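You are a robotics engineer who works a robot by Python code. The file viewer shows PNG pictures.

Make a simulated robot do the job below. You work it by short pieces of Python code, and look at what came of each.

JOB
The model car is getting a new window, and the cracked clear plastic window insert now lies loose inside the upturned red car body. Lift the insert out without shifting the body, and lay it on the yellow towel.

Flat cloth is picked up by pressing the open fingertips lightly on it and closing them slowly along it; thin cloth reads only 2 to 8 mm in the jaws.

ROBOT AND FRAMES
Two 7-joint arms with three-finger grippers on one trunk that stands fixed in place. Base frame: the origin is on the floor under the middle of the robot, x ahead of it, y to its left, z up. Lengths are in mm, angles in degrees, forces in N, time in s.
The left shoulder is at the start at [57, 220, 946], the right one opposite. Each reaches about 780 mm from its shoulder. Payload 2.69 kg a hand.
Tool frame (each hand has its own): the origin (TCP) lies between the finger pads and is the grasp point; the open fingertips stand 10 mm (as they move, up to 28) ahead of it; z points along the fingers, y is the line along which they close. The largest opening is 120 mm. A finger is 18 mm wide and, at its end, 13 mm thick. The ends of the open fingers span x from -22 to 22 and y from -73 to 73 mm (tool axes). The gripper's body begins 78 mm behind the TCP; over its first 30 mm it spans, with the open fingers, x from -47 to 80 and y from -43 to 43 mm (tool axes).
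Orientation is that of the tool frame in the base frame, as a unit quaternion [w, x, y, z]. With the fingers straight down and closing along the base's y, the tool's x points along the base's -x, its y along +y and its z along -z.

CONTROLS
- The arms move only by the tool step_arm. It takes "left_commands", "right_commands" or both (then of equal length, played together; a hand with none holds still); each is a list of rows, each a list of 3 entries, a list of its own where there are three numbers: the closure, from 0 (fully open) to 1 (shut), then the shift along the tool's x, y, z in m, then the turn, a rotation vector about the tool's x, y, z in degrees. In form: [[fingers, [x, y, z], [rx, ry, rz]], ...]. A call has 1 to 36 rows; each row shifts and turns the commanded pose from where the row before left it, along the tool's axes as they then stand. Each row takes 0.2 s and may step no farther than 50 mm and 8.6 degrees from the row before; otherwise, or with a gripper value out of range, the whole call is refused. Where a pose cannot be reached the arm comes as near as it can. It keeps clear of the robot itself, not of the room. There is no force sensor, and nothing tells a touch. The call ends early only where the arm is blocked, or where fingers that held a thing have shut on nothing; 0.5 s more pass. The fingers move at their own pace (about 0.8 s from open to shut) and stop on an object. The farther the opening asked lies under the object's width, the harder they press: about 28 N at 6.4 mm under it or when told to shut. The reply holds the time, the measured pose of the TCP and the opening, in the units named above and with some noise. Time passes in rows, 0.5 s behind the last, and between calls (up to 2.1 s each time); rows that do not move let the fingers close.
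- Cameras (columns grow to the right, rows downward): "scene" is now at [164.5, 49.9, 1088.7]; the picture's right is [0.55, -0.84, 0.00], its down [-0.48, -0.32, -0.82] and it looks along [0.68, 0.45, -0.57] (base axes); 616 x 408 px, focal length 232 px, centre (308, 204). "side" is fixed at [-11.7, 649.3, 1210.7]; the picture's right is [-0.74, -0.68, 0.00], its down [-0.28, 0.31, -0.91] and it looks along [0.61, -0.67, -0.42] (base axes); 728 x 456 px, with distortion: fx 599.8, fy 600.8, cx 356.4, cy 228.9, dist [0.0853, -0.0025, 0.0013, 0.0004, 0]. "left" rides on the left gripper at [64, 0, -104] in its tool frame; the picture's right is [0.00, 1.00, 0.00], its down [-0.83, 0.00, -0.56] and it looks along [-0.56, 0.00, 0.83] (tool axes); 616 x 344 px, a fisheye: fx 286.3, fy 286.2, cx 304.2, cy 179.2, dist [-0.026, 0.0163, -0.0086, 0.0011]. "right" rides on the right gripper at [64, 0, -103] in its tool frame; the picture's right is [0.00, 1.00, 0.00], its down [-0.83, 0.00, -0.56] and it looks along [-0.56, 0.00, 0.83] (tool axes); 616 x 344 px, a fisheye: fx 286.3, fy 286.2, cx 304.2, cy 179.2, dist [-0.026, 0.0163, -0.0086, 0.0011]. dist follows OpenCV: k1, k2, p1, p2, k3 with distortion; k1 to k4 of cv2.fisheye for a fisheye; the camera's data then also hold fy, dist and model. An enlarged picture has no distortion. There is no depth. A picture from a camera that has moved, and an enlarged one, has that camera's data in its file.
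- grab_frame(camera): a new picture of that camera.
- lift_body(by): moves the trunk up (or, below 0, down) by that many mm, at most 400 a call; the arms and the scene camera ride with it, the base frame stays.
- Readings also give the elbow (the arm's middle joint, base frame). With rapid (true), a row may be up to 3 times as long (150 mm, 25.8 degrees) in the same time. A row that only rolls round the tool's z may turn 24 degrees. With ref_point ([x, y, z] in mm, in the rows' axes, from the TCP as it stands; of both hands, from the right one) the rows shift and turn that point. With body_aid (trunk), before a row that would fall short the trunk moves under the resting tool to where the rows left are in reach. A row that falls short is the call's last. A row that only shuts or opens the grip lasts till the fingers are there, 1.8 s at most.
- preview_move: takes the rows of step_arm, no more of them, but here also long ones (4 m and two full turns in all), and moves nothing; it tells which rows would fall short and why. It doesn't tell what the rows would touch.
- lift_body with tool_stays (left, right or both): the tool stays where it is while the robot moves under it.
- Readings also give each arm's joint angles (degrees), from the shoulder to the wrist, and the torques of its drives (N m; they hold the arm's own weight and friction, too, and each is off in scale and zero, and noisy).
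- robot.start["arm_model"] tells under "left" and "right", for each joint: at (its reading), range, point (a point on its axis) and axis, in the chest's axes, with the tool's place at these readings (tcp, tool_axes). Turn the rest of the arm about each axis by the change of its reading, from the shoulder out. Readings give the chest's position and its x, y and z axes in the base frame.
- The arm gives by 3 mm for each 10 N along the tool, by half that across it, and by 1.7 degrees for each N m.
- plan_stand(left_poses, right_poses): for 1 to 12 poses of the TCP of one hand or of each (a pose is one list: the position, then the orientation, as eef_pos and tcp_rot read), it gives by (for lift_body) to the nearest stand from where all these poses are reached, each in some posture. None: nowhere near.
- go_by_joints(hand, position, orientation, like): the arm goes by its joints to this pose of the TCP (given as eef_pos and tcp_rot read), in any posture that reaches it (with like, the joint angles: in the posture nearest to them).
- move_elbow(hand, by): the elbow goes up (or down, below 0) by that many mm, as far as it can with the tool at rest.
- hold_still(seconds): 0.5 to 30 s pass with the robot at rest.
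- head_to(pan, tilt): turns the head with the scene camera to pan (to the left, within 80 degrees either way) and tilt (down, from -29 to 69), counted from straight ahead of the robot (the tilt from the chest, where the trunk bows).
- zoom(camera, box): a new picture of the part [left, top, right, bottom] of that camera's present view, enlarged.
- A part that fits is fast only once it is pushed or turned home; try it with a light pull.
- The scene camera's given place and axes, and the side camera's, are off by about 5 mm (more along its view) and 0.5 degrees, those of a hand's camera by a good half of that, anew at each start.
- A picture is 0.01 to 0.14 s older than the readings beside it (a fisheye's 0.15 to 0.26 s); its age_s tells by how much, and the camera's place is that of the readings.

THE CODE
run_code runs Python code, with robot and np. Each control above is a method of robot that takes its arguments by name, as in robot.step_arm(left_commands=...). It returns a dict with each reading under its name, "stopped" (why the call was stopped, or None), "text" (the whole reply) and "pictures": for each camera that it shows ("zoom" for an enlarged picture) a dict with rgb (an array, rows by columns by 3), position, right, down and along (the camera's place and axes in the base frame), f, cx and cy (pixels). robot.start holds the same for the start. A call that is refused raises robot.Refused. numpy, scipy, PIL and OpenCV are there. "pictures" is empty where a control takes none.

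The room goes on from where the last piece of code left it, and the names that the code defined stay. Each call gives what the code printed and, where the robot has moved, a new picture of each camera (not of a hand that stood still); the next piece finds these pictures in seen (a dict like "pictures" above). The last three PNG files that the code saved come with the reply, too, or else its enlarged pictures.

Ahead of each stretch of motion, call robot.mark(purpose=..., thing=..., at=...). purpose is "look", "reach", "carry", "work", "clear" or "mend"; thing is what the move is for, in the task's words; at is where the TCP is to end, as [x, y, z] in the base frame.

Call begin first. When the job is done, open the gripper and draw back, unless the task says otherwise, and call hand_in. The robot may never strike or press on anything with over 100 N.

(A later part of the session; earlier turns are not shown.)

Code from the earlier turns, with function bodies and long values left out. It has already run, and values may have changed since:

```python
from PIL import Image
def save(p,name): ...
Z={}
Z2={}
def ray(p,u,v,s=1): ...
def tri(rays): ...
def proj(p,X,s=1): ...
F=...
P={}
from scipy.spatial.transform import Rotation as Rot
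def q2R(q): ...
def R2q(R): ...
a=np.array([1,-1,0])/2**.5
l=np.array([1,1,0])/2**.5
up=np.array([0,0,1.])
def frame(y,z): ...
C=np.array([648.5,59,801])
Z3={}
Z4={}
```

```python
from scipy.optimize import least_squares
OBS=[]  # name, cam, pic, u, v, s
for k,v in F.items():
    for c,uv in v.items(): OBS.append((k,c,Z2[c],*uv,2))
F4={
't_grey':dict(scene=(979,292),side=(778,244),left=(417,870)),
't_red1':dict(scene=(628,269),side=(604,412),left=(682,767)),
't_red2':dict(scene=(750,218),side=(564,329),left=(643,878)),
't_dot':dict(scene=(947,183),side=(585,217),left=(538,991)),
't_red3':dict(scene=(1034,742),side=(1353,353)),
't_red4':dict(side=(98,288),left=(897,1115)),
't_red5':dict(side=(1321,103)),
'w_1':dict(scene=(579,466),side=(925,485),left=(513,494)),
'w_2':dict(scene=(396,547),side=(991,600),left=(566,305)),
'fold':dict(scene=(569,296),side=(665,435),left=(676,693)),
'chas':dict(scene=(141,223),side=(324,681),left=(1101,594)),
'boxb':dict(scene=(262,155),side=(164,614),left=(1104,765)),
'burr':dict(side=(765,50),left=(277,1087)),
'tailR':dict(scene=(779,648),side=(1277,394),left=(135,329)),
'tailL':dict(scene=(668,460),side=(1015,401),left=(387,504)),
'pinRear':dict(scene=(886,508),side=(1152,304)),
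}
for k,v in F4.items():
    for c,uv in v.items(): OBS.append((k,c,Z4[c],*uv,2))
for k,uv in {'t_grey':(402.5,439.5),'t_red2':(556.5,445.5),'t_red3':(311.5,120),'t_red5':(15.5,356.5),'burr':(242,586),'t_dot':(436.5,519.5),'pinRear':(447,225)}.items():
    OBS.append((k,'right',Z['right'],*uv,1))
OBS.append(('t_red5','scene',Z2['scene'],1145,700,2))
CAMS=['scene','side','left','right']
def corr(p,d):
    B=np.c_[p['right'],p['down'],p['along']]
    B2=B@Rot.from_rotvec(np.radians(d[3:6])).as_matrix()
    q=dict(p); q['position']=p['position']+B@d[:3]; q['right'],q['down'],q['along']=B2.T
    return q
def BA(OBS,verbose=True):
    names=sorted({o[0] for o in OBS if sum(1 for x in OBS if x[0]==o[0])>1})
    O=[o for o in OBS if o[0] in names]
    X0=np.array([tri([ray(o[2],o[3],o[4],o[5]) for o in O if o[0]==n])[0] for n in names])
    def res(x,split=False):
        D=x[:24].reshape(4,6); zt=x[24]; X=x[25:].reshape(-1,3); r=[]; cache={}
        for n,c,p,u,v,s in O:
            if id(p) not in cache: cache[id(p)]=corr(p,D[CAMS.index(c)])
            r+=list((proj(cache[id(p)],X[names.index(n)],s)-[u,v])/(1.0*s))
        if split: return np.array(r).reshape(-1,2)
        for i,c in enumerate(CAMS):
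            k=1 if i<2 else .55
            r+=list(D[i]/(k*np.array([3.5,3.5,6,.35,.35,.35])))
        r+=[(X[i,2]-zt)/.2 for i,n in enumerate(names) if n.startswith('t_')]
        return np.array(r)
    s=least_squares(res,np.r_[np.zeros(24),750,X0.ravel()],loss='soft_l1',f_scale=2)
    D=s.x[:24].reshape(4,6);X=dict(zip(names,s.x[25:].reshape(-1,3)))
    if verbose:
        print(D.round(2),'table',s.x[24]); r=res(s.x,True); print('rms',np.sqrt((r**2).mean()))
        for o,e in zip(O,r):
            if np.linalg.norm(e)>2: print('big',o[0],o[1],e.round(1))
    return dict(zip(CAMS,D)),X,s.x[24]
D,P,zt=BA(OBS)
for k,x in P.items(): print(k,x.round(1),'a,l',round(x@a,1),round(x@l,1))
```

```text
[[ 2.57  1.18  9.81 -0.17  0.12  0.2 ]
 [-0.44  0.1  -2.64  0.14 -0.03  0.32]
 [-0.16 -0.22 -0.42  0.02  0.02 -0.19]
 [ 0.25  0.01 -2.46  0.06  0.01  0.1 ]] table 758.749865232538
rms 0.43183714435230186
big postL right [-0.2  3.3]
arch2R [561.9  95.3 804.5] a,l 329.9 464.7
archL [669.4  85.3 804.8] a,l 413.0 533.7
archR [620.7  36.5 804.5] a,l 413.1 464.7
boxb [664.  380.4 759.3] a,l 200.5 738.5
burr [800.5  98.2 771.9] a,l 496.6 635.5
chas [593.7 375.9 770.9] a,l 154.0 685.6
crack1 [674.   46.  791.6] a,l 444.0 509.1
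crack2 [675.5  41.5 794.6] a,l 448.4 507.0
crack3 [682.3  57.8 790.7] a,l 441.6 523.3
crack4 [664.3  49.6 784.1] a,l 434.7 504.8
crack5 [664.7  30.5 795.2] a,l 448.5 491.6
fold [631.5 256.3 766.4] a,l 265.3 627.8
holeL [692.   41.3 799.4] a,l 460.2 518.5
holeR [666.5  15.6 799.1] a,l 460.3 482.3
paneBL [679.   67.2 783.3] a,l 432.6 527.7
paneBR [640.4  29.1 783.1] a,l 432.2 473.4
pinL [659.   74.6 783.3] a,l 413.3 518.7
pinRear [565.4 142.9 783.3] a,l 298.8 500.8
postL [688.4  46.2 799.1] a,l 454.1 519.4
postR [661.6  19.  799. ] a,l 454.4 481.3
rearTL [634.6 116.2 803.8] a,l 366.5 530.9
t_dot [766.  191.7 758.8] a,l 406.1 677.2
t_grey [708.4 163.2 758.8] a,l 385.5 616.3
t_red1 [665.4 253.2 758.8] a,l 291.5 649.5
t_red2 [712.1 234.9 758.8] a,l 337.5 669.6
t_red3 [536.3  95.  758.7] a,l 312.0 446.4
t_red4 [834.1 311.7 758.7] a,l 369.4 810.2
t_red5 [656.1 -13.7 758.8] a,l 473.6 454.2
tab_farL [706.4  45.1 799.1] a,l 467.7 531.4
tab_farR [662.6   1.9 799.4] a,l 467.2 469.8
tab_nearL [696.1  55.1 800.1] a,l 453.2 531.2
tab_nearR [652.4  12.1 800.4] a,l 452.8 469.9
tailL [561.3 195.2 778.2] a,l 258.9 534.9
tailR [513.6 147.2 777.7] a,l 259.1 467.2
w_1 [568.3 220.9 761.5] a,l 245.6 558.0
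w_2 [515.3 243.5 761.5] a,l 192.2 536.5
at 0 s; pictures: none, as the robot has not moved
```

```python
def onz(p,c,u,v,z,s=2):
    o,d=ray(corr(p,D[c]),u,v,s); x=o+d*(z-o[2])/d[2]; return x
def alz(x): return np.array([x@a,x@l,x[2]]).round(1)
def W(A,L,z): return a*A+l*L+up*z
for uv in [(220,323),(450,327),(670,325),(900,316),(1114,302)]:
    print('top side',alz(onz(Z3['side'],'side',*uv,803.8)))
for uv in [(372,532),(450,569),(596,670),(722,770),(853,930)]:
    print('top right',alz(onz(Z3['right'],'right',*uv,803.8)))
for uv in [(293,474),(392,471),(495,470),(875,461),(970,458),(1070,457)]:
    print('bot side',alz(onz(Z3['side'],'side',*uv,784)))
for uv in [(342,548),(520,690),(675,835),(762,884)]:
    print('bot right',alz(onz(Z3['right'],'right',*uv,784)))
for uv in [(700,345),(843,480)]:
    print('bot scene',alz(onz(Z3['scene'],'scene',*uv,784)))
# roof front edge, hood rear edge
for nm,obs in {'roofFL':dict(side=(295,708),scene=(692,420),right=(545,715)),'hoodRL':dict(side=(266,408),scene=(817,305),right=(436,932)),'roofRL':dict(scene=(305,470),right=(1065,372)),'spot':dict(side=(997,603),scene=(765,479),right=(402,654))}.items():
    x,e=tri([ray(corr(Z3[c],D[c]),*uv,2) for c,uv in obs.items()]);print(nm,alz(x),e)
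S=robot.start['pictures']['scene']
for uv in [(147,284),(166,218),(340,193),(368,246),(260,267),(250,208)]:
    x=onz(S,'scene',*uv,761.5,1);print('towel',x.round(),alz(x))
```

```text
top side [366.  530.8 803.8]
top side [364.5 515.1 803.8]
top side [364.  500.2 803.8]
top side [364.5 484.6 803.8]
top side [365.9 470.1 803.8]
top right [367.1 466.1 803.8]
top right [365.1 473.7 803.8]
top right [363.5 490.9 803.8]
top right [363.  507.4 803.8]
top right [366.3 530.8 803.8]
bot side [382.3 527.9 784. ]
bot side [382.4 521.1 784. ]
bot side [382.1 513.9 784. ]
bot side [382.1 487.5 784. ]
bot side [382.2 480.9 784. ]
bot side [382.  473.9 784. ]
bot right [378.9 482.6 784. ]
bot right [378.3 506.7 784. ]
bot right [379.3 530.9 784. ]
bot right [377.5 541.6 784. ]
bot scene [378.5 518.8 784. ]
bot scene [380.4 488.1 784. ]
roofFL [388.4 529.4 762.8] [0.3, 0.9, 1.0]
hoodRL [405.6 531.7 777.8] [0.1, 0.2, 0.2]
roofRL [329.5 528.2 763.7] [0.2, 0.2]
spot [372.8 485.6 785.4] [9.7, 4.7, 9.7]
towel [223. 396. 762.] [-121.9  437.6  761.5]
towel [336. 534. 762.] [-140.2  615.2  761.5]
towel [637. 258. 762.] [268.4 633.  761.5]
towel [498. 128. 762.] [261.3 442.7 761.5]
towel [348. 266. 762.] [ 57.8 434.6 761.5]
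towel [464. 405. 762.] [ 41.8 614.7 761.5]
at 0 s; pictures: none, as the robot has not moved
```

```python
def Rg(th):
    t=np.radians(th); return frame(-(a*np.cos(t)+up*np.sin(t)), a*np.sin(t)-up*np.cos(t))
def rows_from(p0,R0,poses,grips):
    rows=[];p,R=np.array(p0,float),R0
    for (pn,Rn),g in zip(poses,grips):
        rows.append([float(g),[float(x) for x in R.T@(pn-p)/1000],[float(x) for x in np.degrees(Rot.from_matrix(R.T@Rn).as_rotvec())]])
        p,R=pn,Rn
    return rows
def ease(n): 
    t=np.arange(1,n+1)/n; return (1-np.cos(np.pi*t))/2
def bez(ps,s):
    ps=[np.array(p,float) for p in ps]
    while len(ps)>1: ps=[(1-s)*ps[i]+s*ps[i+1] for i in range(len(ps)-1)]
    return ps[0]
def slerp(R0,R1,s): return R0@Rot.from_rotvec(s*Rot.from_matrix(R0.T@R1).as_rotvec()).as_matrix()
def path(ps,R0,R1,n): return [(bez(ps,s),slerp(R0,R1,s)) for s in ease(n)]
p0=np.array(robot.start['left_eef_pos']);R0=q2R(robot.start['left_tcp_rot'])
RG=Rg(40); top=W(363.8,500.5,803.8)
G=top+RG[:,2]*(12-28)
PRE=G-50*RG[:,2]
print(G,PRE,alz(PRE))
n=14
rows=rows_from(p0,R0,path([p0,PRE-70*RG[:,2],PRE],R0,RG,n),0.8*ease(n))
print(robot.preview_move(left_commands=rows)['text'])
PL=G-290*a+12*l-22*up
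more=rows_from(PRE,RG,[(G,RG),(G+50*up,RG),(PL+72*up,RG),(PL,RG),(PL-80*RG[:,2],RG)],[.8]*5)
print(robot.preview_move(left_commands=rows+more)['text'])
print('wrist at place',PL-220*RG[:,2])
SD=robot.start['pictures']['side']
print('lamp shade',tri([ray(S,190,66),ray(SD,55,212)]), 'base',onz(S,'scene',148,195,765,1))
```

```text
[603.88007934 103.93380863 816.05671109] [581.15410545 126.65978251 854.35893325] [321.4 500.5 854.4]
every row is in reach
left hand would fall short: row 17 (row 17: joint 1, 2 at its end (1 is at the shoulder); short by 206.0 mm and 0.0 degrees; another posture of the arm reaches the last pose; with body_aid the robot looks for a place from which the rows are in reach)
wrist at place [307.31010908 417.47434164 962.58648858]
lamp shade (array([ 447.26009693,  493.20581418, 1041.04893045]), [12.1, 12.1]) base [361.49518989 656.01207108 765.        ]
at 0 s; pictures: scene, side
```

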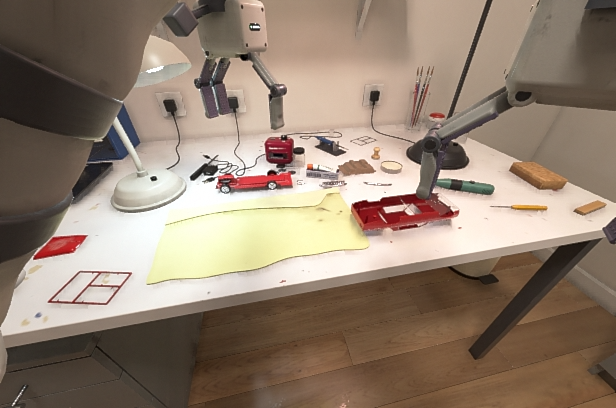

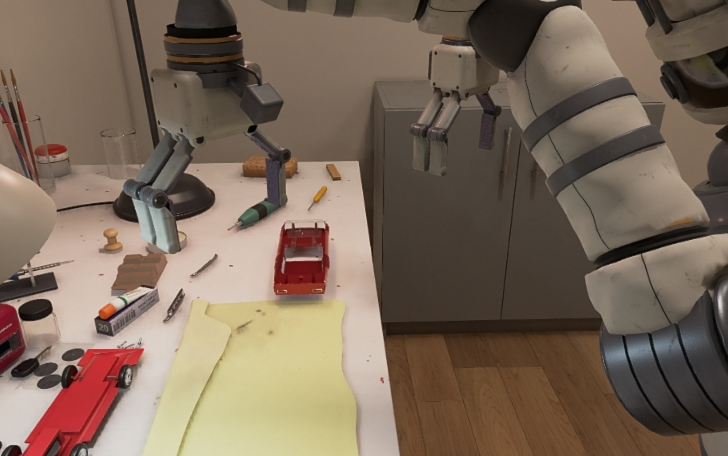

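```python
CI=W(415.5,500.5,783.3)
def place(A,L,yaw):
    Q=Rot.from_euler('z',yaw,degrees=True).as_matrix()
    return W(A,L,761.5)+Q@(G-CI),Q@RG
for A,L,yaw in [(125,512,0),(160,530,0),(160,530,-20),(160,530,-40),(160,530,20),(160,530,45),(130,530,-30),(180,540,0),(170,520,-30)]:
    PL,RL=place(A,L,yaw)
    ps=[(G,RG),(G+45*up,RG)]+path([G+45*up,PL+67*up],RG,RL,12)+[(PL+30*up,RL),(PL,RL),(PL-30*RL[:,2],RL),(PL-30*RL[:,2]+80*up,RL)]
    more=rows_from(PRE,RG,ps,[.8]*len(ps))
    print(A,L,yaw,(PL-220*RL[:,2]).round(),len(rows+more),robot.preview_move(left_commands=rows+more)['text'])
AM=robot.start['arm_model']['left']
def fk(q,st=robot.start):
    Rr=np.eye(3);t=np.zeros(3);pts=[]
    for i in range(7):
        pt=np.array(AM['point'][i]);pts.append(Rr@pt+t)
        Ri=Rot.from_rotvec(np.array(AM['axis'][i])*np.radians(q[i]-AM['at'][i])).as_matrix()
        t=Rr@(pt-Ri@pt)+t;Rr=Rr@Ri
    Cx=np.array(st['chest axes']).T;c=np.array(st['chest position'])
    return c+Cx@(Rr@np.array(AM['tcp'])+t),Cx@Rr@np.array(AM['tool_axes']).T,[c+Cx@x for x in pts]
print(fk(AM['at']))
```

```text
125 512 0 [307. 417. 963.] 32 every row is in reach
160 530 0 [344. 405. 963.] 32 every row is in reach
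160 530 -20 [402. 446. 963.] 32 every row is in reach
160 530 -40 [470. 464. 963.] 32 every row is in reach
160 530 20 [304. 348. 963.] 32 left hand would fall short: row 20, 21, 22, 23, 24, 25, 26, 27, 28, 29, 30, 31, 32 (row 20: joint 1, 2 at its end (1 is at the shoulder); short by 18.0 mm and 2.0 degrees; another posture of the arm reaches the last pose; with body_aid the robot looks for a place from which the rows are in reach)
160 530 45 [285. 262. 963.] 32 left hand would fall short: row 19, 20, 21, 22, 23, 24, 25, 26, 27, 28, 29, 30, 31, 32 (row 19: joint 1, 2 at its end (1 is at the shoulder); short by 10.0 mm and 2.0 degrees; another posture of the arm reaches the last pose; with body_aid the robot looks for a place from which the rows are in reach)
130 530 -30 [414. 479. 963.] 32 every row is in reach
180 540 0 [365. 398. 963.] 32 every row is in reach
170 520 -30 [435. 444. 963.] 32 every row is in reach
(array([439.25666, 346.2    , 983.56836]), array([[-1.00001514e+00,  8.73600000e-05,  3.10740000e-04],
       [ 1.00000000e-04,  1.00000000e+00,  0.00000000e+00],
       [-3.10740000e-04, -4.86600000e-05, -1.00001514e+00]]), [array([ 56.972, 154.9  , 944.568]), array([ 56.972, 220.9  , 944.568]), array([ 110.16188,  195.5    , 1009.03026]), array([ 248.98328,  160.     , 1156.74198]), array([ 318.55838,  210.     , 1186.09428]), array([ 439.10252,  346.2    , 1203.9972 ]), array([ 439.1582 ,  346.2    , 1149.02352])])
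at 0 s; pictures: scene, side
```

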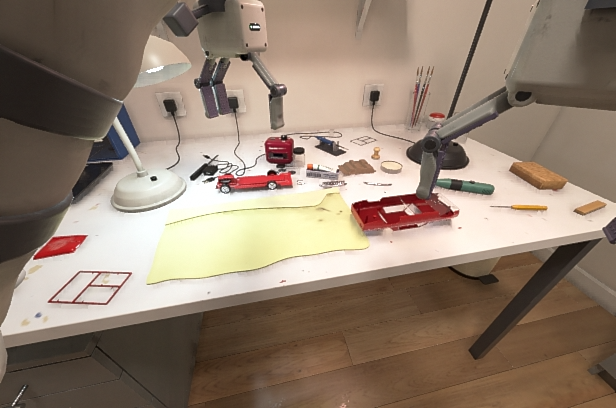

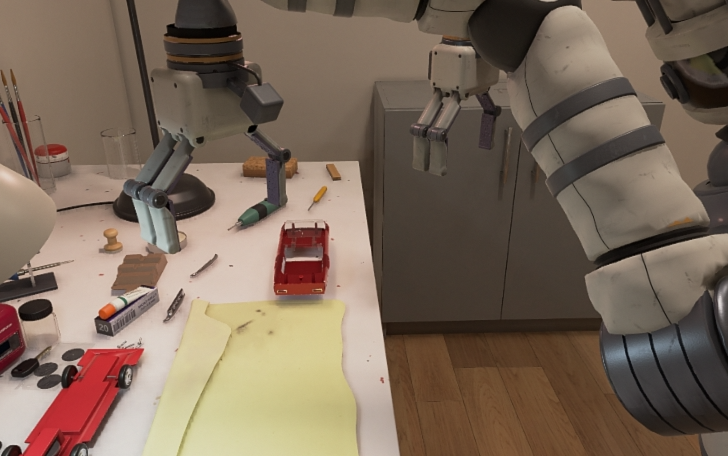

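```python
robot.mark(purpose='reach',thing='clear plastic window insert',at=[float(x) for x in PRE])
r=robot.step_arm(left_commands=rows); print(r['text']); st=r
cmdP,cmdR=PRE.copy(),RG.copy()
def rep(r):
    p=np.array(r['left_eef_pos']);R=q2R(r['left_tcp_rot'])
    print('alz',alz(p),'err tool',(cmdR.T@(p-cmdP)).round(2),'rot err',np.degrees(Rot.from_matrix(cmdR.T@R).as_rotvec()).round(2),'open',r['left_opening'],r['stopped'])
rep(r)
def zooms(lst,gam=0.8):
    out=[]
    for i,(cam,box) in enumerate(lst):
        p=robot.zoom(camera=cam,box=box)['pictures']['zoom']; out.append(p)
        im=Image.fromarray(p['rgb']); im=im.resize((im.width*2,im.height*2),Image.LANCZOS)
        Image.fromarray(((np.array(im)/255.)**gam*255).astype(np.uint8)).save(f'z{i}.png')
    return out
```

```text
time_s: 3.4
left_eef_pos: [579.7, 125.4, 853.7]
left_tcp_rot: [0.132, -0.358, 0.869, -0.315]
left_opening: 25.3
left_joint angles: [169.4, -19.3, -22.4, 92.0, 82.0, -54.5, -8.5]
left_joint torques: [10.49, 1.68, -1.62, -7.02, 0.63, -0.13, -0.03]
left_elbow: [256.5, 131.4, 1146.2]
right_eef_pos: [405.0, -6.6, 969.4]
right_tcp_rot: [0.0, -0.001, 1.0, 0.001]
right_opening: 120.0
right_joint angles: [169.6, 6.4, 66.5, 76.0, -38.2, -90.8, 58.9]
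right_joint torques: [9.51, 2.07, 4.26, -4.57, 0.0, 0.06, -0.04]
right_elbow: [251.3, -227.5, 1161.7]
left joints allow a turn about the tool's z of: [160.0, -180.0]
trunk travel left (down, up): [-318.0, 120.0]
chest position: [39.5, 0.6, 954.3]
chest axes: [[0.8737, 0.0001, -0.4865], [0.0, 1.0, 0.0001], [0.4865, -0.0001, 0.8737]]
head pan, tilt: [33.3, 35.1]
alz [321.2 498.6 853.7] err tool [1.92 0.53 0.42] rot err [-0.06 -0.08  0.25] open 25.3 None
at 3 s; pictures: scene, left, side
```

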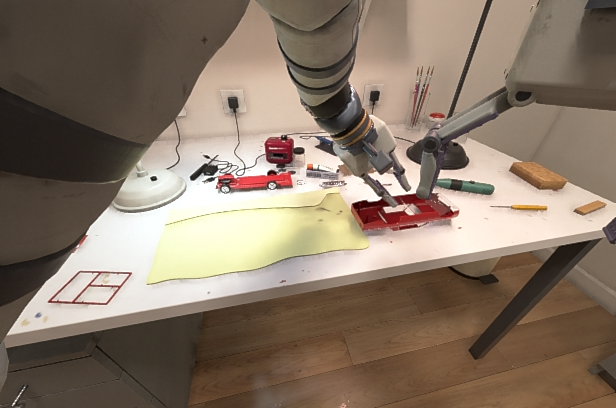

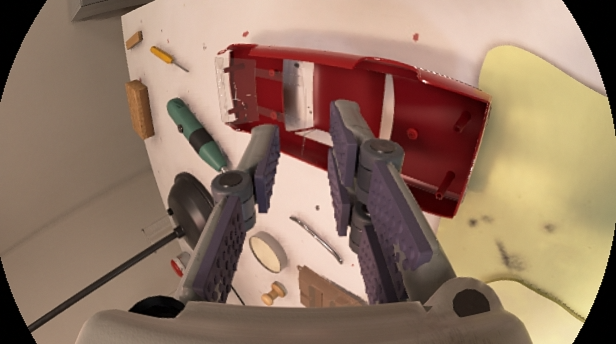

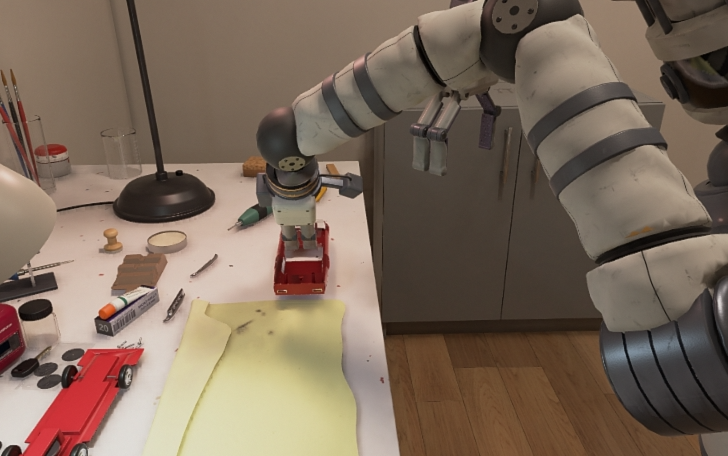

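```python
Z5=zooms([('left',[210,35,370,175]),('scene',[360,165,450,230]),('side',[268,205,338,275])])
print({k:v for k,v in Z5[0].items() if k!='rgb'})
```

```text
{'position': array([487.1, 127.6, 934. ]), 'right': array([-0.5361,  0.5501, -0.6403]), 'down': array([0.3395, 0.835 , 0.433 ]), 'along': array([ 0.7729,  0.0147, -0.6344]), 'f': 965.1, 'cx': 366.0, 'cy': 595.3, 'age_s': 0.172}
at 3 s; pictures: z0.png, z1.png, z2.png
```

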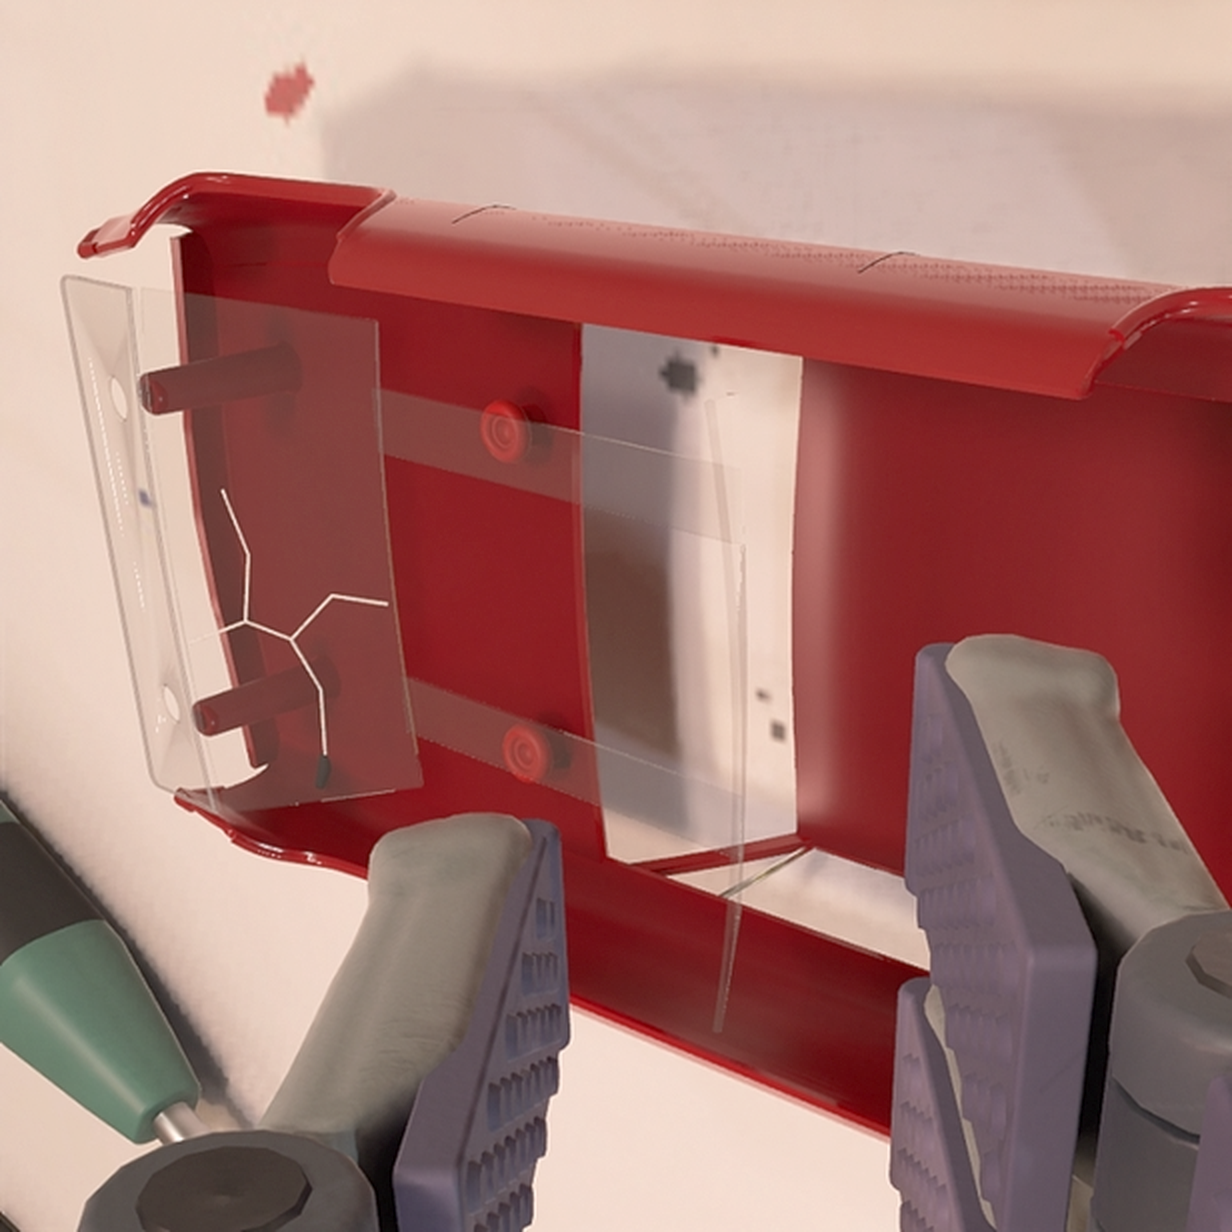

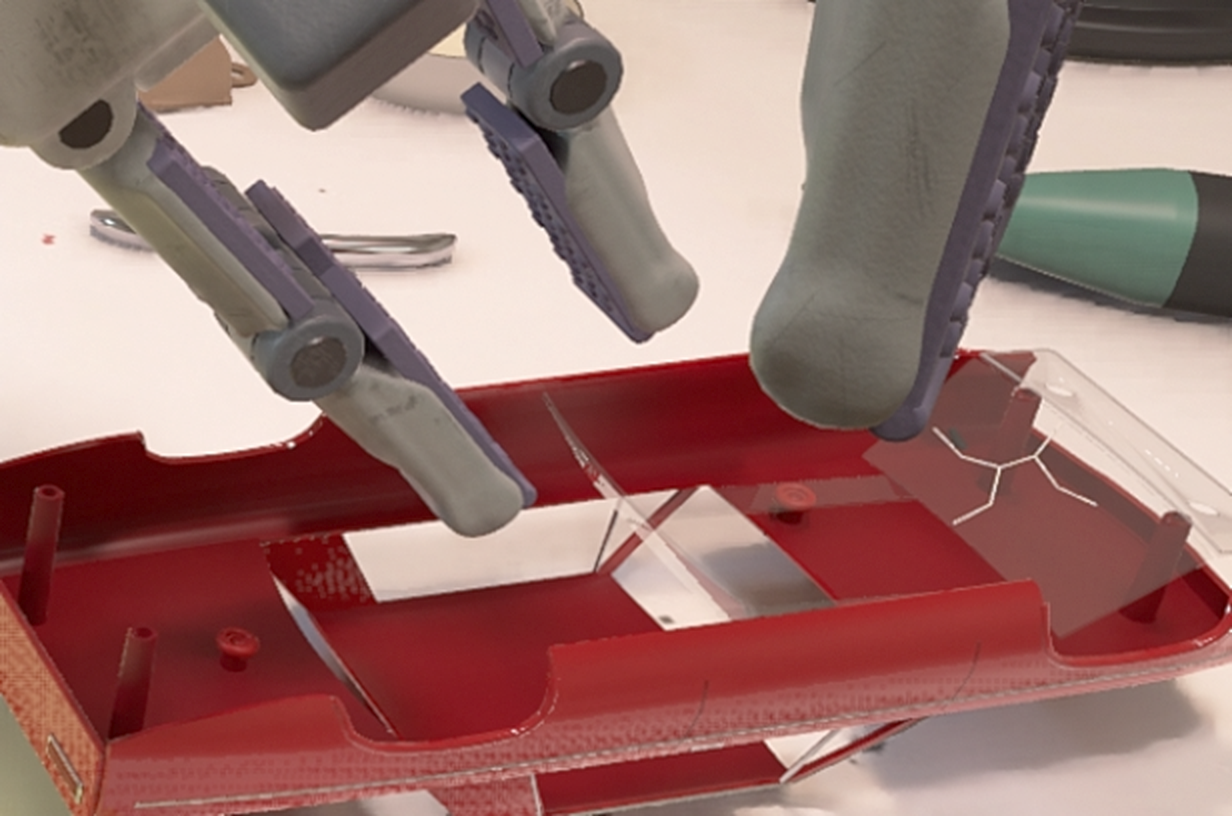

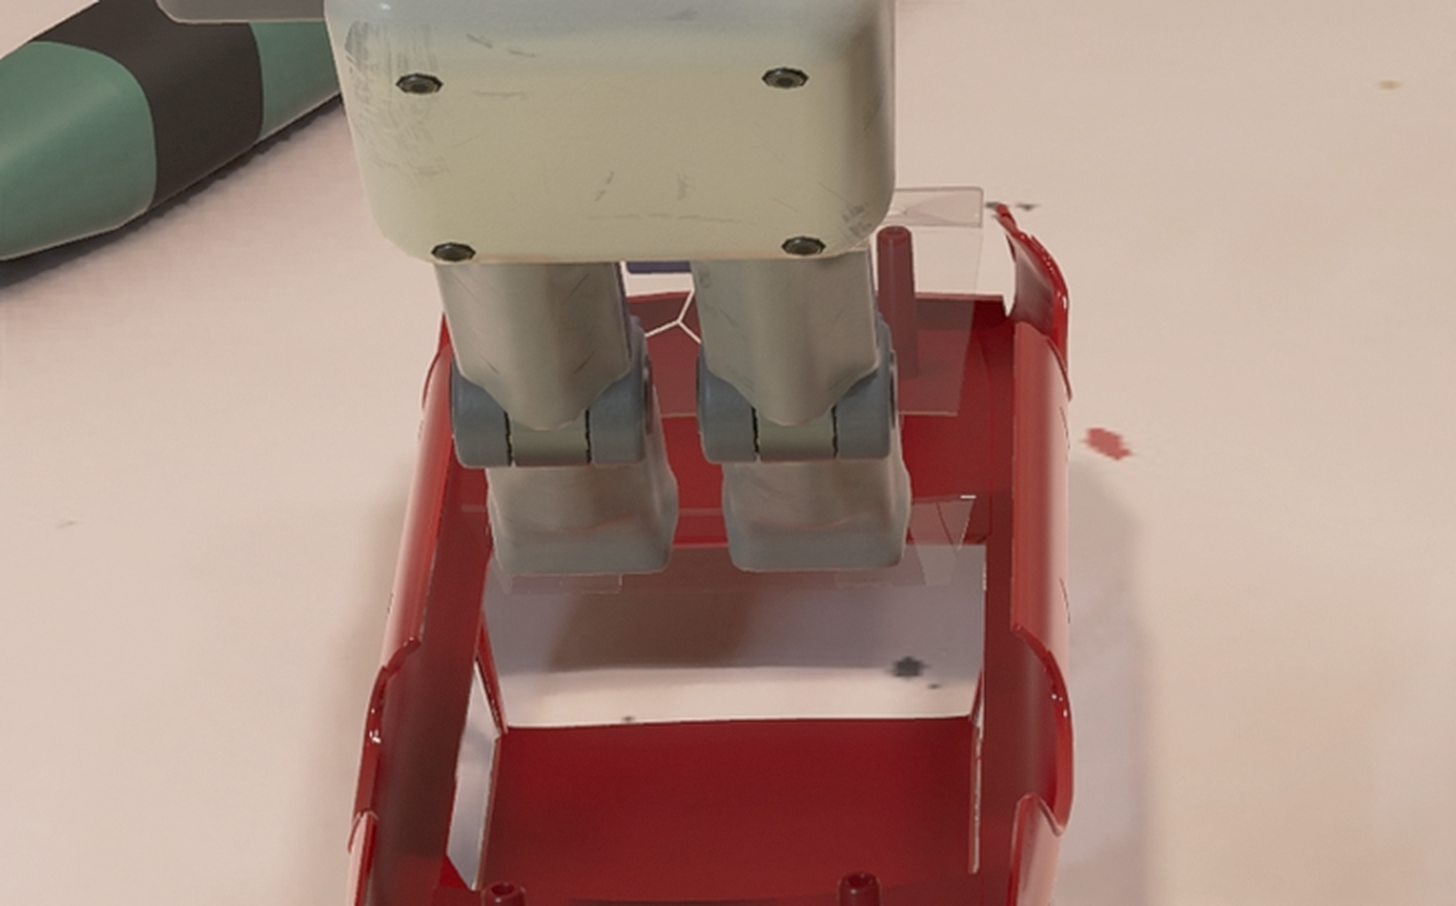

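```python
L5={'t_red5':(289,92),'tab_farR':(61,276),'tab_nearR':(133,288),'holeR':(119,397),'holeL':(171,703),'paneBR':(378,321),'paneBL':(423,786),'crack1':(292,639),'crack2':(246,622),'crack3':(325,754),'crack4':(387,604),'crack5':(223,490),'pinL':(523,754),'rearTL':(717,1031),'archR':(331,281),'arch2R':(1085,398)}
for k,uv in L5.items(): print(k,(proj(corr(Z5[0],D['left']),P[k],2)-uv).round(1))
OBS2=OBS+[(k,'left',Z5[0],*uv,2) for k,uv in L5.items()]
OBS2+=[('rearTR','left',Z5[0],710,400,2),('rearTR','side',Z3['side'],1114,302,2),
 ('stripRi','left',Z5[0],744,545,2),('stripRi','side',Z3['side'],875,461,2),
 ('rearBR','left',Z5[0],736,393,2),('rearBR','side',Z3['side'],1070,457,2),
 ('t_s1','left',Z5[0],681,375,2),('t_s1','side',Z3['side'],997,603,2),
 ('t_s2','left',Z5[0],778,731,2),('t_s2','scene',Z3['scene'],765,479,2),('t_s2','right',Z3['right'],402,654,2)]
D,P,zt=BA(OBS2)
pm=np.array(st['left_eef_pos']);Rm=q2R(st['left_tcp_rot'])
for k in ['rearTL','rearTR','stripRi','rearBR','paneBL','paneBR','tab_farL','tab_farR','archL','archR','arch2R','w_1','w_2','pinL']: print(k,alz(P[k]),'tool',(Rm.T@(P[k]-pm)).round(1))
pl=corr(Z5[0],D['left'])
for nm,uv,x0 in [('lower tip',(917,650),22),('upper tip',(560,824),9),('lower2 tip',(899,985),-4)]:
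    o,d=ray(pl,*uv,2);o=Rm.T@(o-pm);d=Rm.T@d;print(nm,(o+d*(x0-o[0])/d[0]).round(1))
x,e=tri([ray(pl,917,650,2),ray(corr(Z5[1],D['scene']),536,497,2)]);print(Rm.T@(x-pm),e)
x,e=tri([ray(pl,560,824,2),ray(corr(Z5[1],D['scene']),640,343,2)]);print(Rm.T@(x-pm),e)
for uv in [(724,500),(735,620),(740,720),(740,830),(731,940)]:
    x=onz(Z5[0],'left',*uv,P['rearTL'][2]);print('top',alz(x),(Rm.T@(x-pm)).round(1))
Z6=zooms([('left',[255,70,355,170])],1.0)
```

```text
t_red5 [-3.5  2.9]
tab_farR [-2.1  4.1]
tab_nearR [-5.9  6.7]
holeR [-1.4  6.7]
holeL [-2.   5.4]
paneBR [-1.8  6.8]
paneBL [-3.  6.]
crack1 [-1.9  5.8]
crack2 [-0.7  4.8]
crack3 [-1.1  5.4]
crack4 [-1.7  5.2]
crack5 [-1.6  6. ]
pinL [1.  6.1]
rearTL [-1.9  7.9]
archR [-1.2  4.1]
arch2R [-3.3  3.2]
[[ 2.82  1.49  9.68 -0.21  0.18  0.2 ]
 [-0.76  0.59 -3.32  0.16  0.    0.3 ]
 [-0.79 -0.5  -0.04 -0.03  0.05 -0.21]
 [-0.29  0.   -2.15  0.06 -0.07  0.12]] table 757.6074538993316
rms 0.4425373540185249
big postL right [-0.2  3.3]
rearTL [367.7 530.8 802.9] tool [-32.1  -2.9  68.9]
rearTR [368.  469.9 802.5] tool [28.8 -3.1 69.3]
stripRi [378.  487.1 785.8] tool [11.6 -0.  88.5]
rearBR [379.9 473.6 784.8] tool [25.1 -0.8 90.5]
paneBL [433.9 527.5 782.4] tool [-28.9 -40.5 127. ]
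paneBR [433.5 473.2 782.3] tool [ 25.4 -40.3 126.8]
tab_farL [469.1 531.3 798.3] tool [-32.8 -77.6 137.4]
tab_farR [468.6 469.6 798.6] tool [ 28.8 -77.7 136.8]
archL [414.3 533.6 803.9] tool [-35.1 -39.2  98. ]
archR [414.4 464.6 803.8] tool [ 34.  -39.5  98.1]
arch2R [331.  464.6 803.7] tool [34.1 24.5 44.5]
w_1 [246.6 558.  760.5] tool [-58.9 117.3  23.6]
w_2 [193.1 536.5 760.6] tool [-37.2 158.2 -10.8]
pinL [414.6 518.6 782.5] tool [-20.  -25.8 114.6]
lower tip [22.  11.3 24.4]
upper tip [  9.  -13.6  25.6]
lower2 tip [-4.  11.3 25.5]
[19.80650651 12.01849695 31.01153885] [0.1, 0.1]
[  6.62001471 -14.51677637  31.23620153] [0.3, 0.3]
top [366.2 477.7 802.9] [21.  -1.9 67.8]
top [365.  487.9 802.9] [10.8 -1.  67.1]
top [364.5 497.  802.9] [ 1.7 -0.5 66.7]
top [364.5 507.8 802.9] [-9.1 -0.5 66.8]
top [365.8 519.8 802.9] [-21.1  -1.4  67.6]
at 3 s; pictures: z0.png
```

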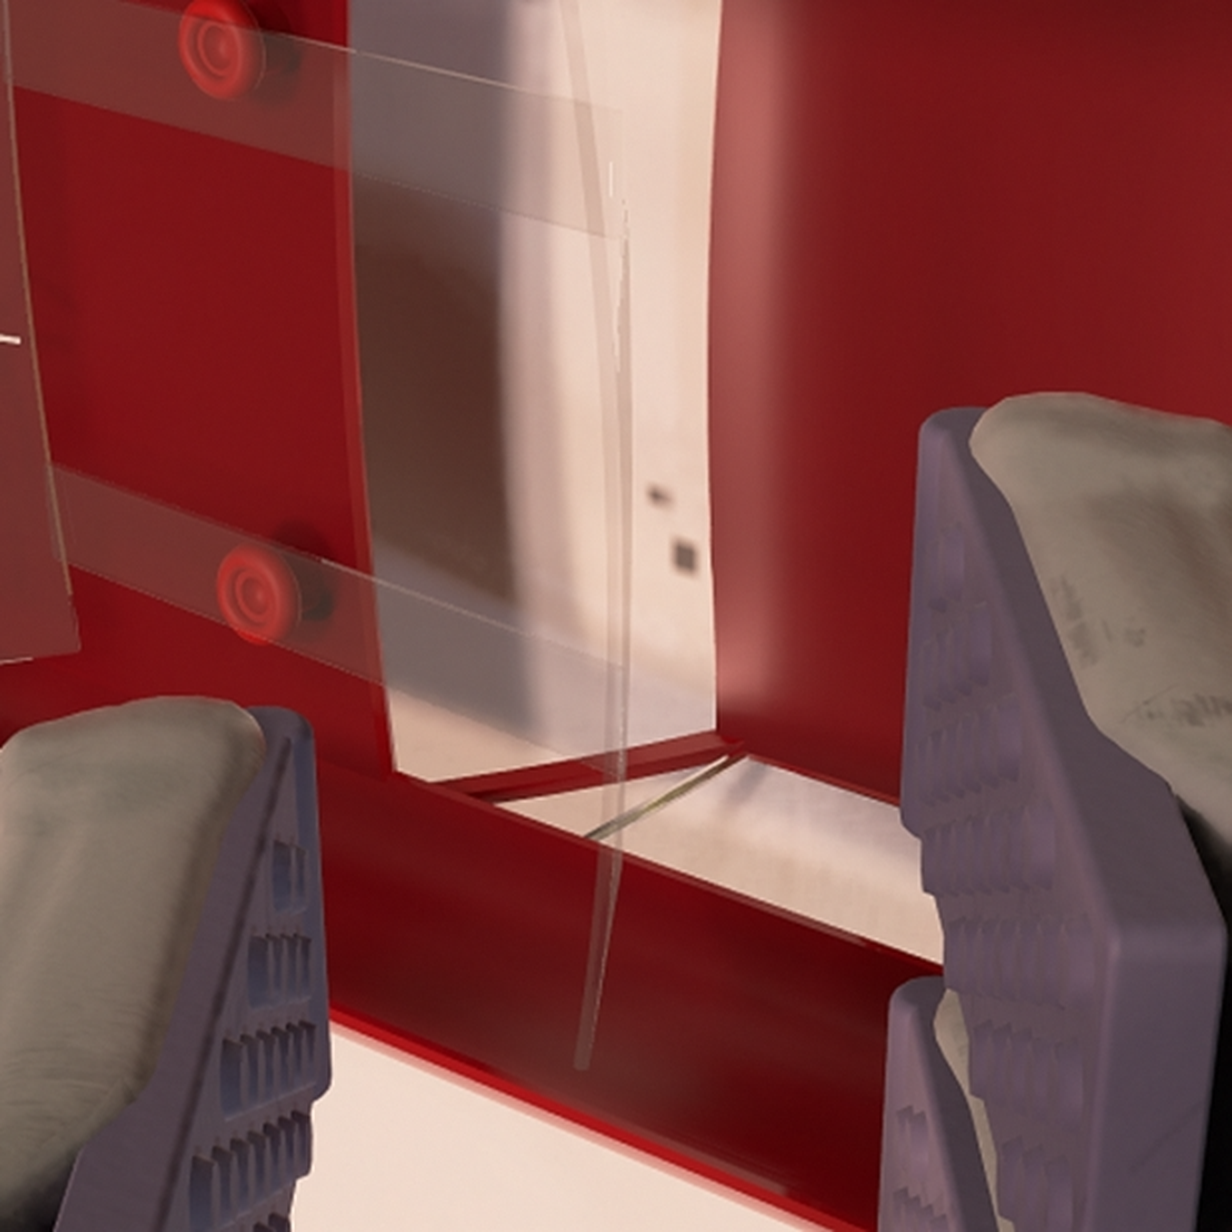

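```python
cmdR=Rm.copy()
G2=pm+Rm@np.array([-1.2,0.1,52])
robot.mark(purpose='reach',thing='clear plastic window insert',at=[float(x) for x in G2])
n=6
rows=rows_from(pm,Rm,path([pm,G2],Rm,Rm,n),0.8+0.08*ease(n))
r=robot.step_arm(left_commands=rows); cmdP=G2; rep(r); st=r
Z7=zooms([('left',[190,50,410,250]),('scene',[365,170,465,240]),('right',[305,165,425,280])])
```

```text
alz [354.6 502.1 816.1] err tool [-2.27 -1.53 -1.74] rot err [ 0.05  0.02 -0.39] open 15.1 None
at 5 s; pictures: scene, left, side, z0.png, z1.png, z2.png
```

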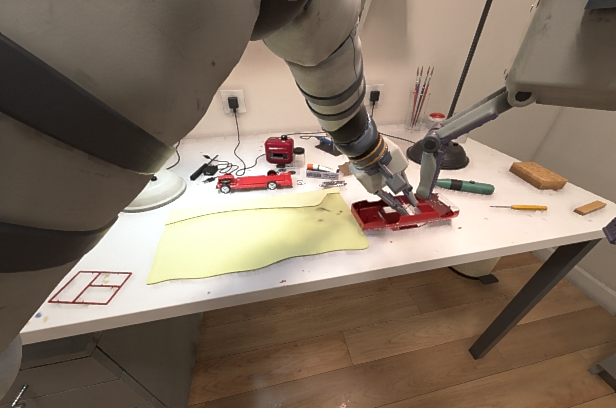

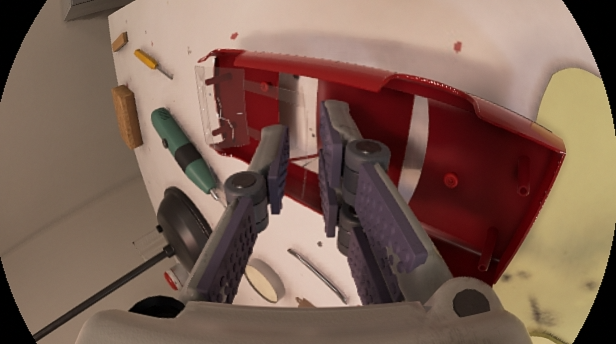

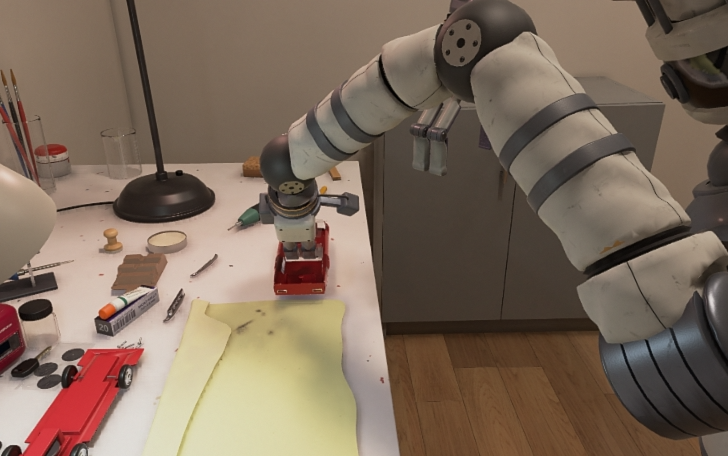

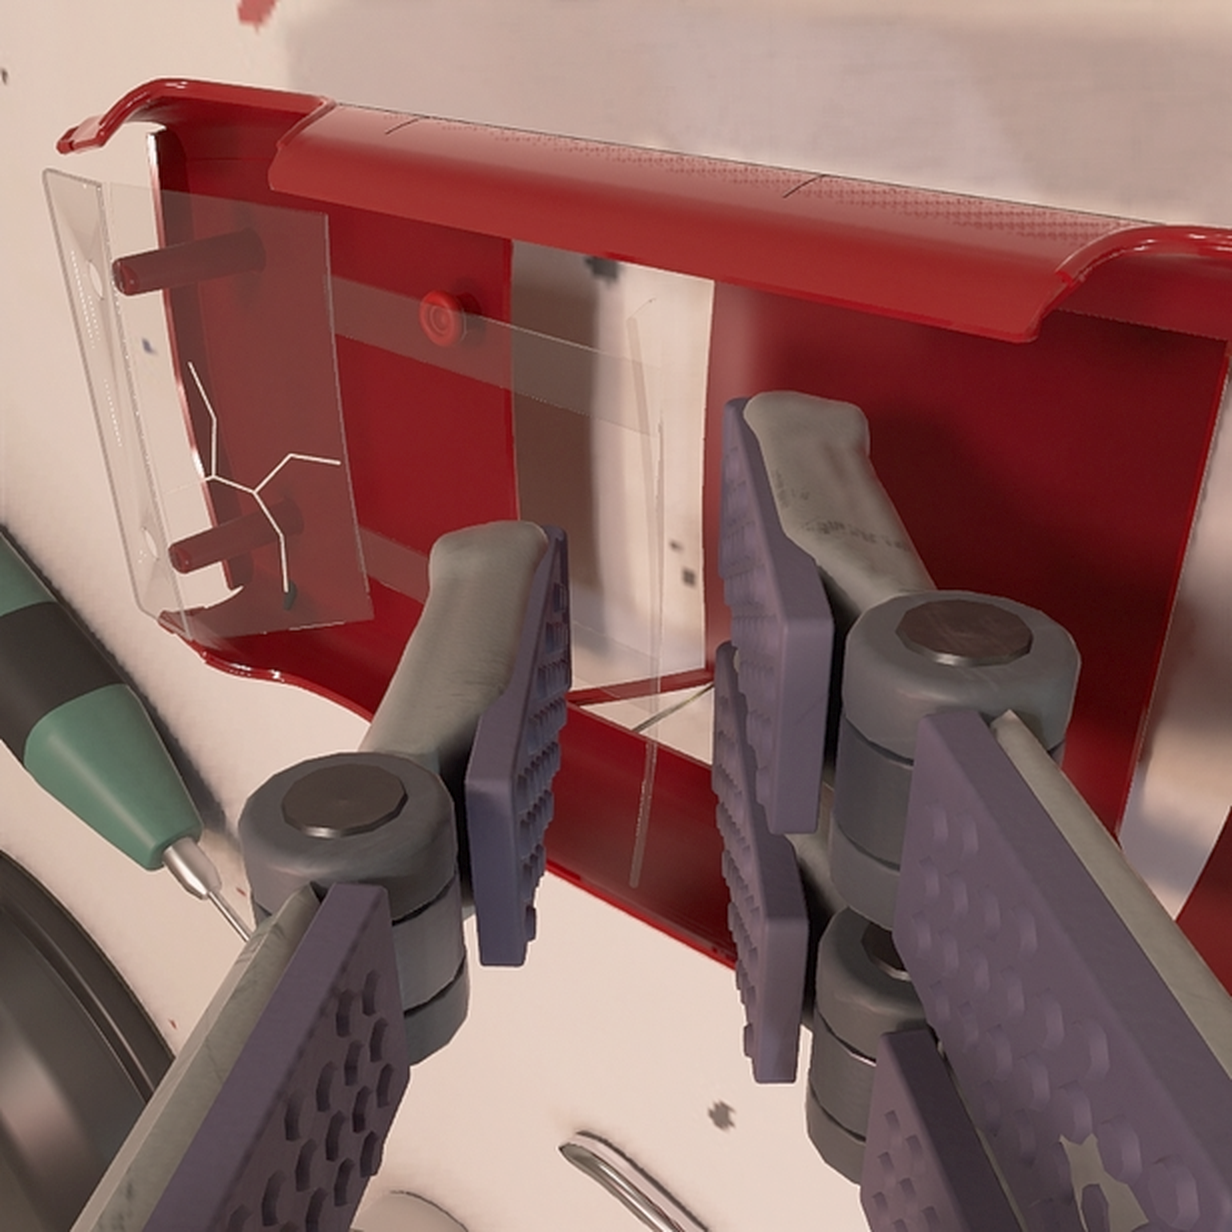

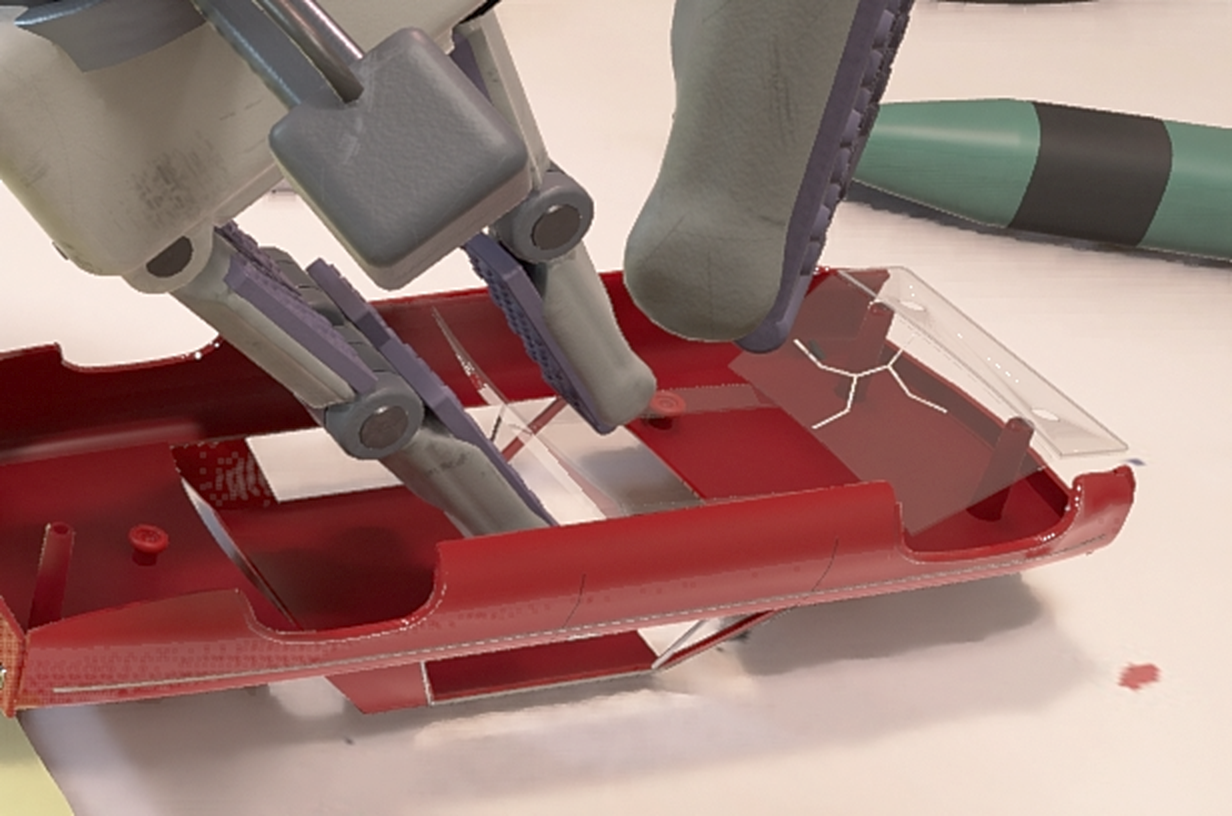

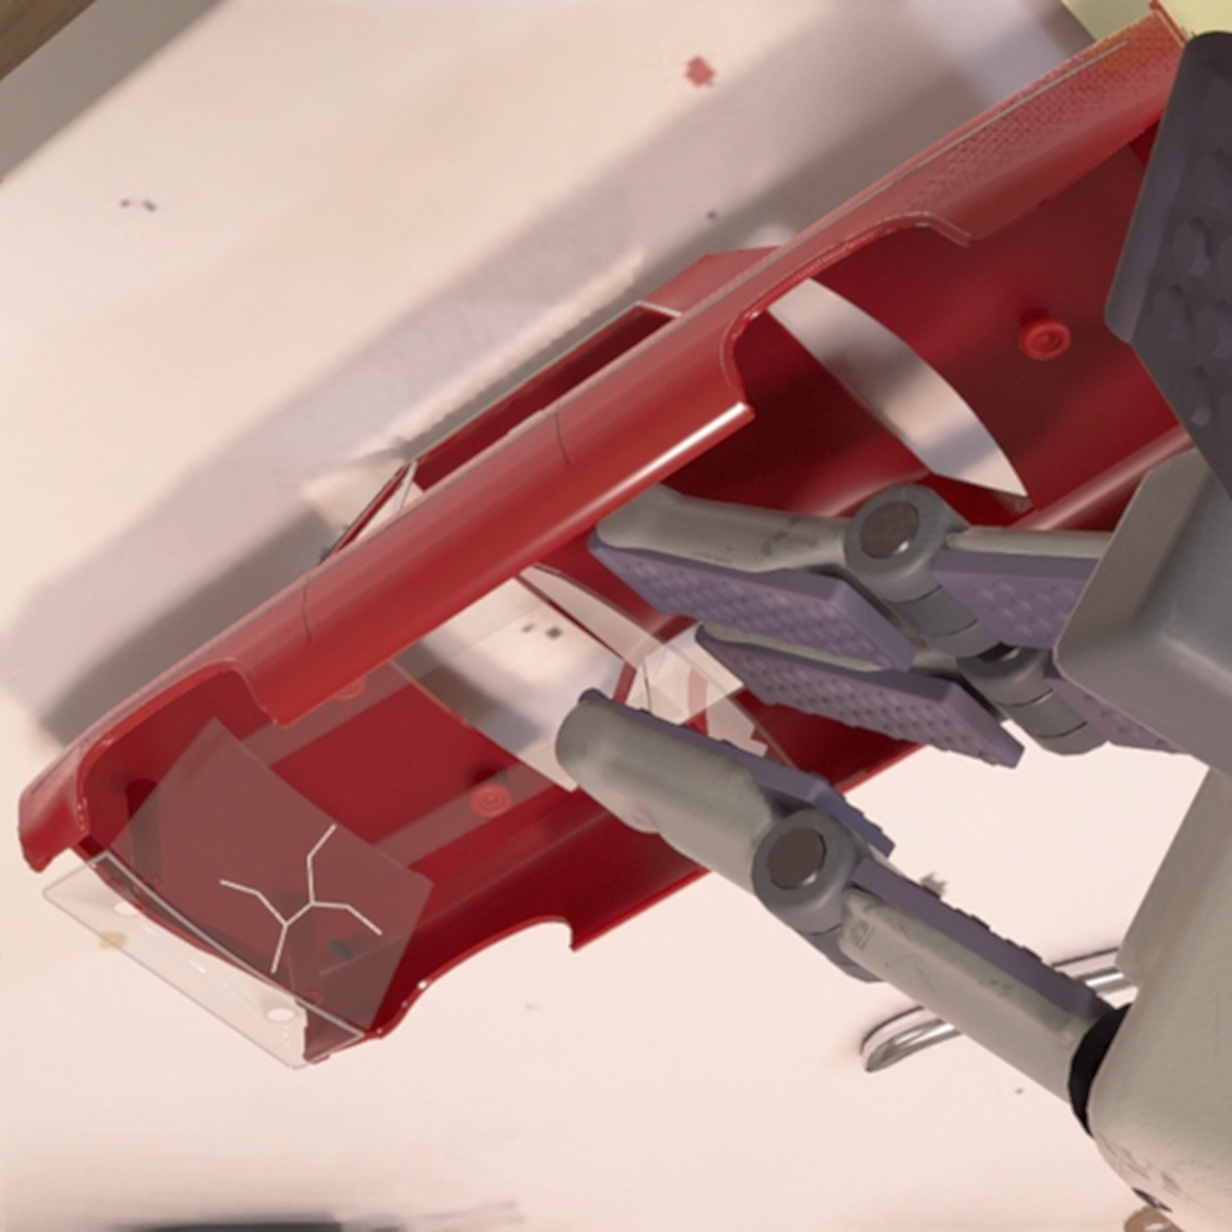

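```python
print(st['text'])
pm=np.array(st['left_eef_pos']);Rm=q2R(st['left_tcp_rot'])
pl=corr(Z7[0],D['left']);pr=corr(Z7[2],D['right']);ps=corr(Z7[1],D['scene'])
for k,uv in {'rearTL':(635,886),'rearTR':(631,320),'crack1':(256,492),'paneBR':(327,213),'tab_farR':(44,169),'archR':(272,187)}.items():
    print(k,(proj(pl,P[k],2)-uv).round(1),(Rm.T@(P[k]-pm)).round(1))
for nm,rs in {'up':[ray(pl,563,530,2),ray(pr,585,692,2),ray(ps,606,433,2)],'lo1':[ray(pl,727,401,2),ray(pr,590,545,2)],'lo2':[ray(pl,720,647,2),ray(pr,697,632,2)]}.items():
    x,e=tri(rs);print(nm,(Rm.T@(x-pm)).round(1),alz(x),e)
print(Rm.T@(W(364.5,500.3,802.8)-pm))
```

```text
time_s: 4.8
left_eef_pos: [605.8, 104.3, 816.1]
left_tcp_rot: [0.131, -0.361, 0.868, -0.316]
left_opening: 15.1
left_joint angles: [163.7, -12.7, -11.8, 85.4, 75.7, -42.6, -6.0]
left_joint torques: [11.52, 1.71, -0.4, -7.14, 0.58, -0.07, -0.09]
left_elbow: [276.4, 163.6, 1126.0]
right_eef_pos: [405.0, -6.5, 969.4]
right_tcp_rot: [0.0, -0.001, 1.0, 0.001]
right_opening: 120.0
right_joint angles: [169.6, 6.4, 66.5, 76.0, -38.3, -90.8, 58.9]
right_joint torques: [9.88, 1.95, 4.01, -4.46, 0.09, 0.0, -0.08]
right_elbow: [251.3, -227.5, 1161.7]
left joints allow a turn about the tool's z of: [260.0, -180.0]
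trunk travel left (down, up): [-318.0, 120.0]
chest position: [39.4, 0.7, 954.5]
chest axes: [[0.8738, 0.0, -0.4863], [0.0, 1.0, 0.0], [0.4863, 0.0, 0.8738]]
head pan, tilt: [33.3, 35.1]
rearTL [ -6.4 -12.9] [-28.7  -1.6  18.6]
rearTR [ -5.6 -20.9] [32.3 -1.4 19. ]
crack1 [ -5.7 -12.3] [ -6.6 -53.3  77.7]
paneBR [ -4.6 -12.7] [ 29.1 -38.7  76.6]
tab_farR [ -7.9 -15.3] [ 32.8 -76.   86.6]
archR [ -6.7 -19. ] [ 37.7 -37.8  47.8]
up [ 5.7 -8.6 33.1] [382.5 496.5 796.3] [0.5, 0.5, 1.0]
lo1 [19.8  8.6 30.7] [367.8 482.3 787.1] [0.4, 0.4]
lo2 [-7.1  9.1 31.4] [367.8 509.2 786.2] [0.9, 0.9]
[ 1.83251232  0.97794856 16.54107831]
at 5 s; pictures: none, as the robot has not moved
```

```python
robot.mark(purpose='reach',thing='clear plastic window insert',at=[float(x) for x in pm+Rm@np.array([.5,.9,0])])
r=robot.step_arm(left_commands=[[0.93,[0.0005,0.0009,0],[0,0,0]],[1,[0,0,0],[0,0,0]]]); rep(r); st=r; print(r['left_joint torques'])
Z8=zooms([('left',[190,50,410,250]),('scene',[365,170,465,240]),('right',[305,165,425,280])])
```

```text
alz [354.6 501.6 813.8] err tool [-1.7  -0.06  0.02] rot err [ 0.05  0.02 -0.39] open 1.1 None
[11.34, 1.38, -0.56, -7.75, 0.51, -0.15, -0.04]
at 6 s; pictures: scene, left, side, z0.png, z1.png, z2.png
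```

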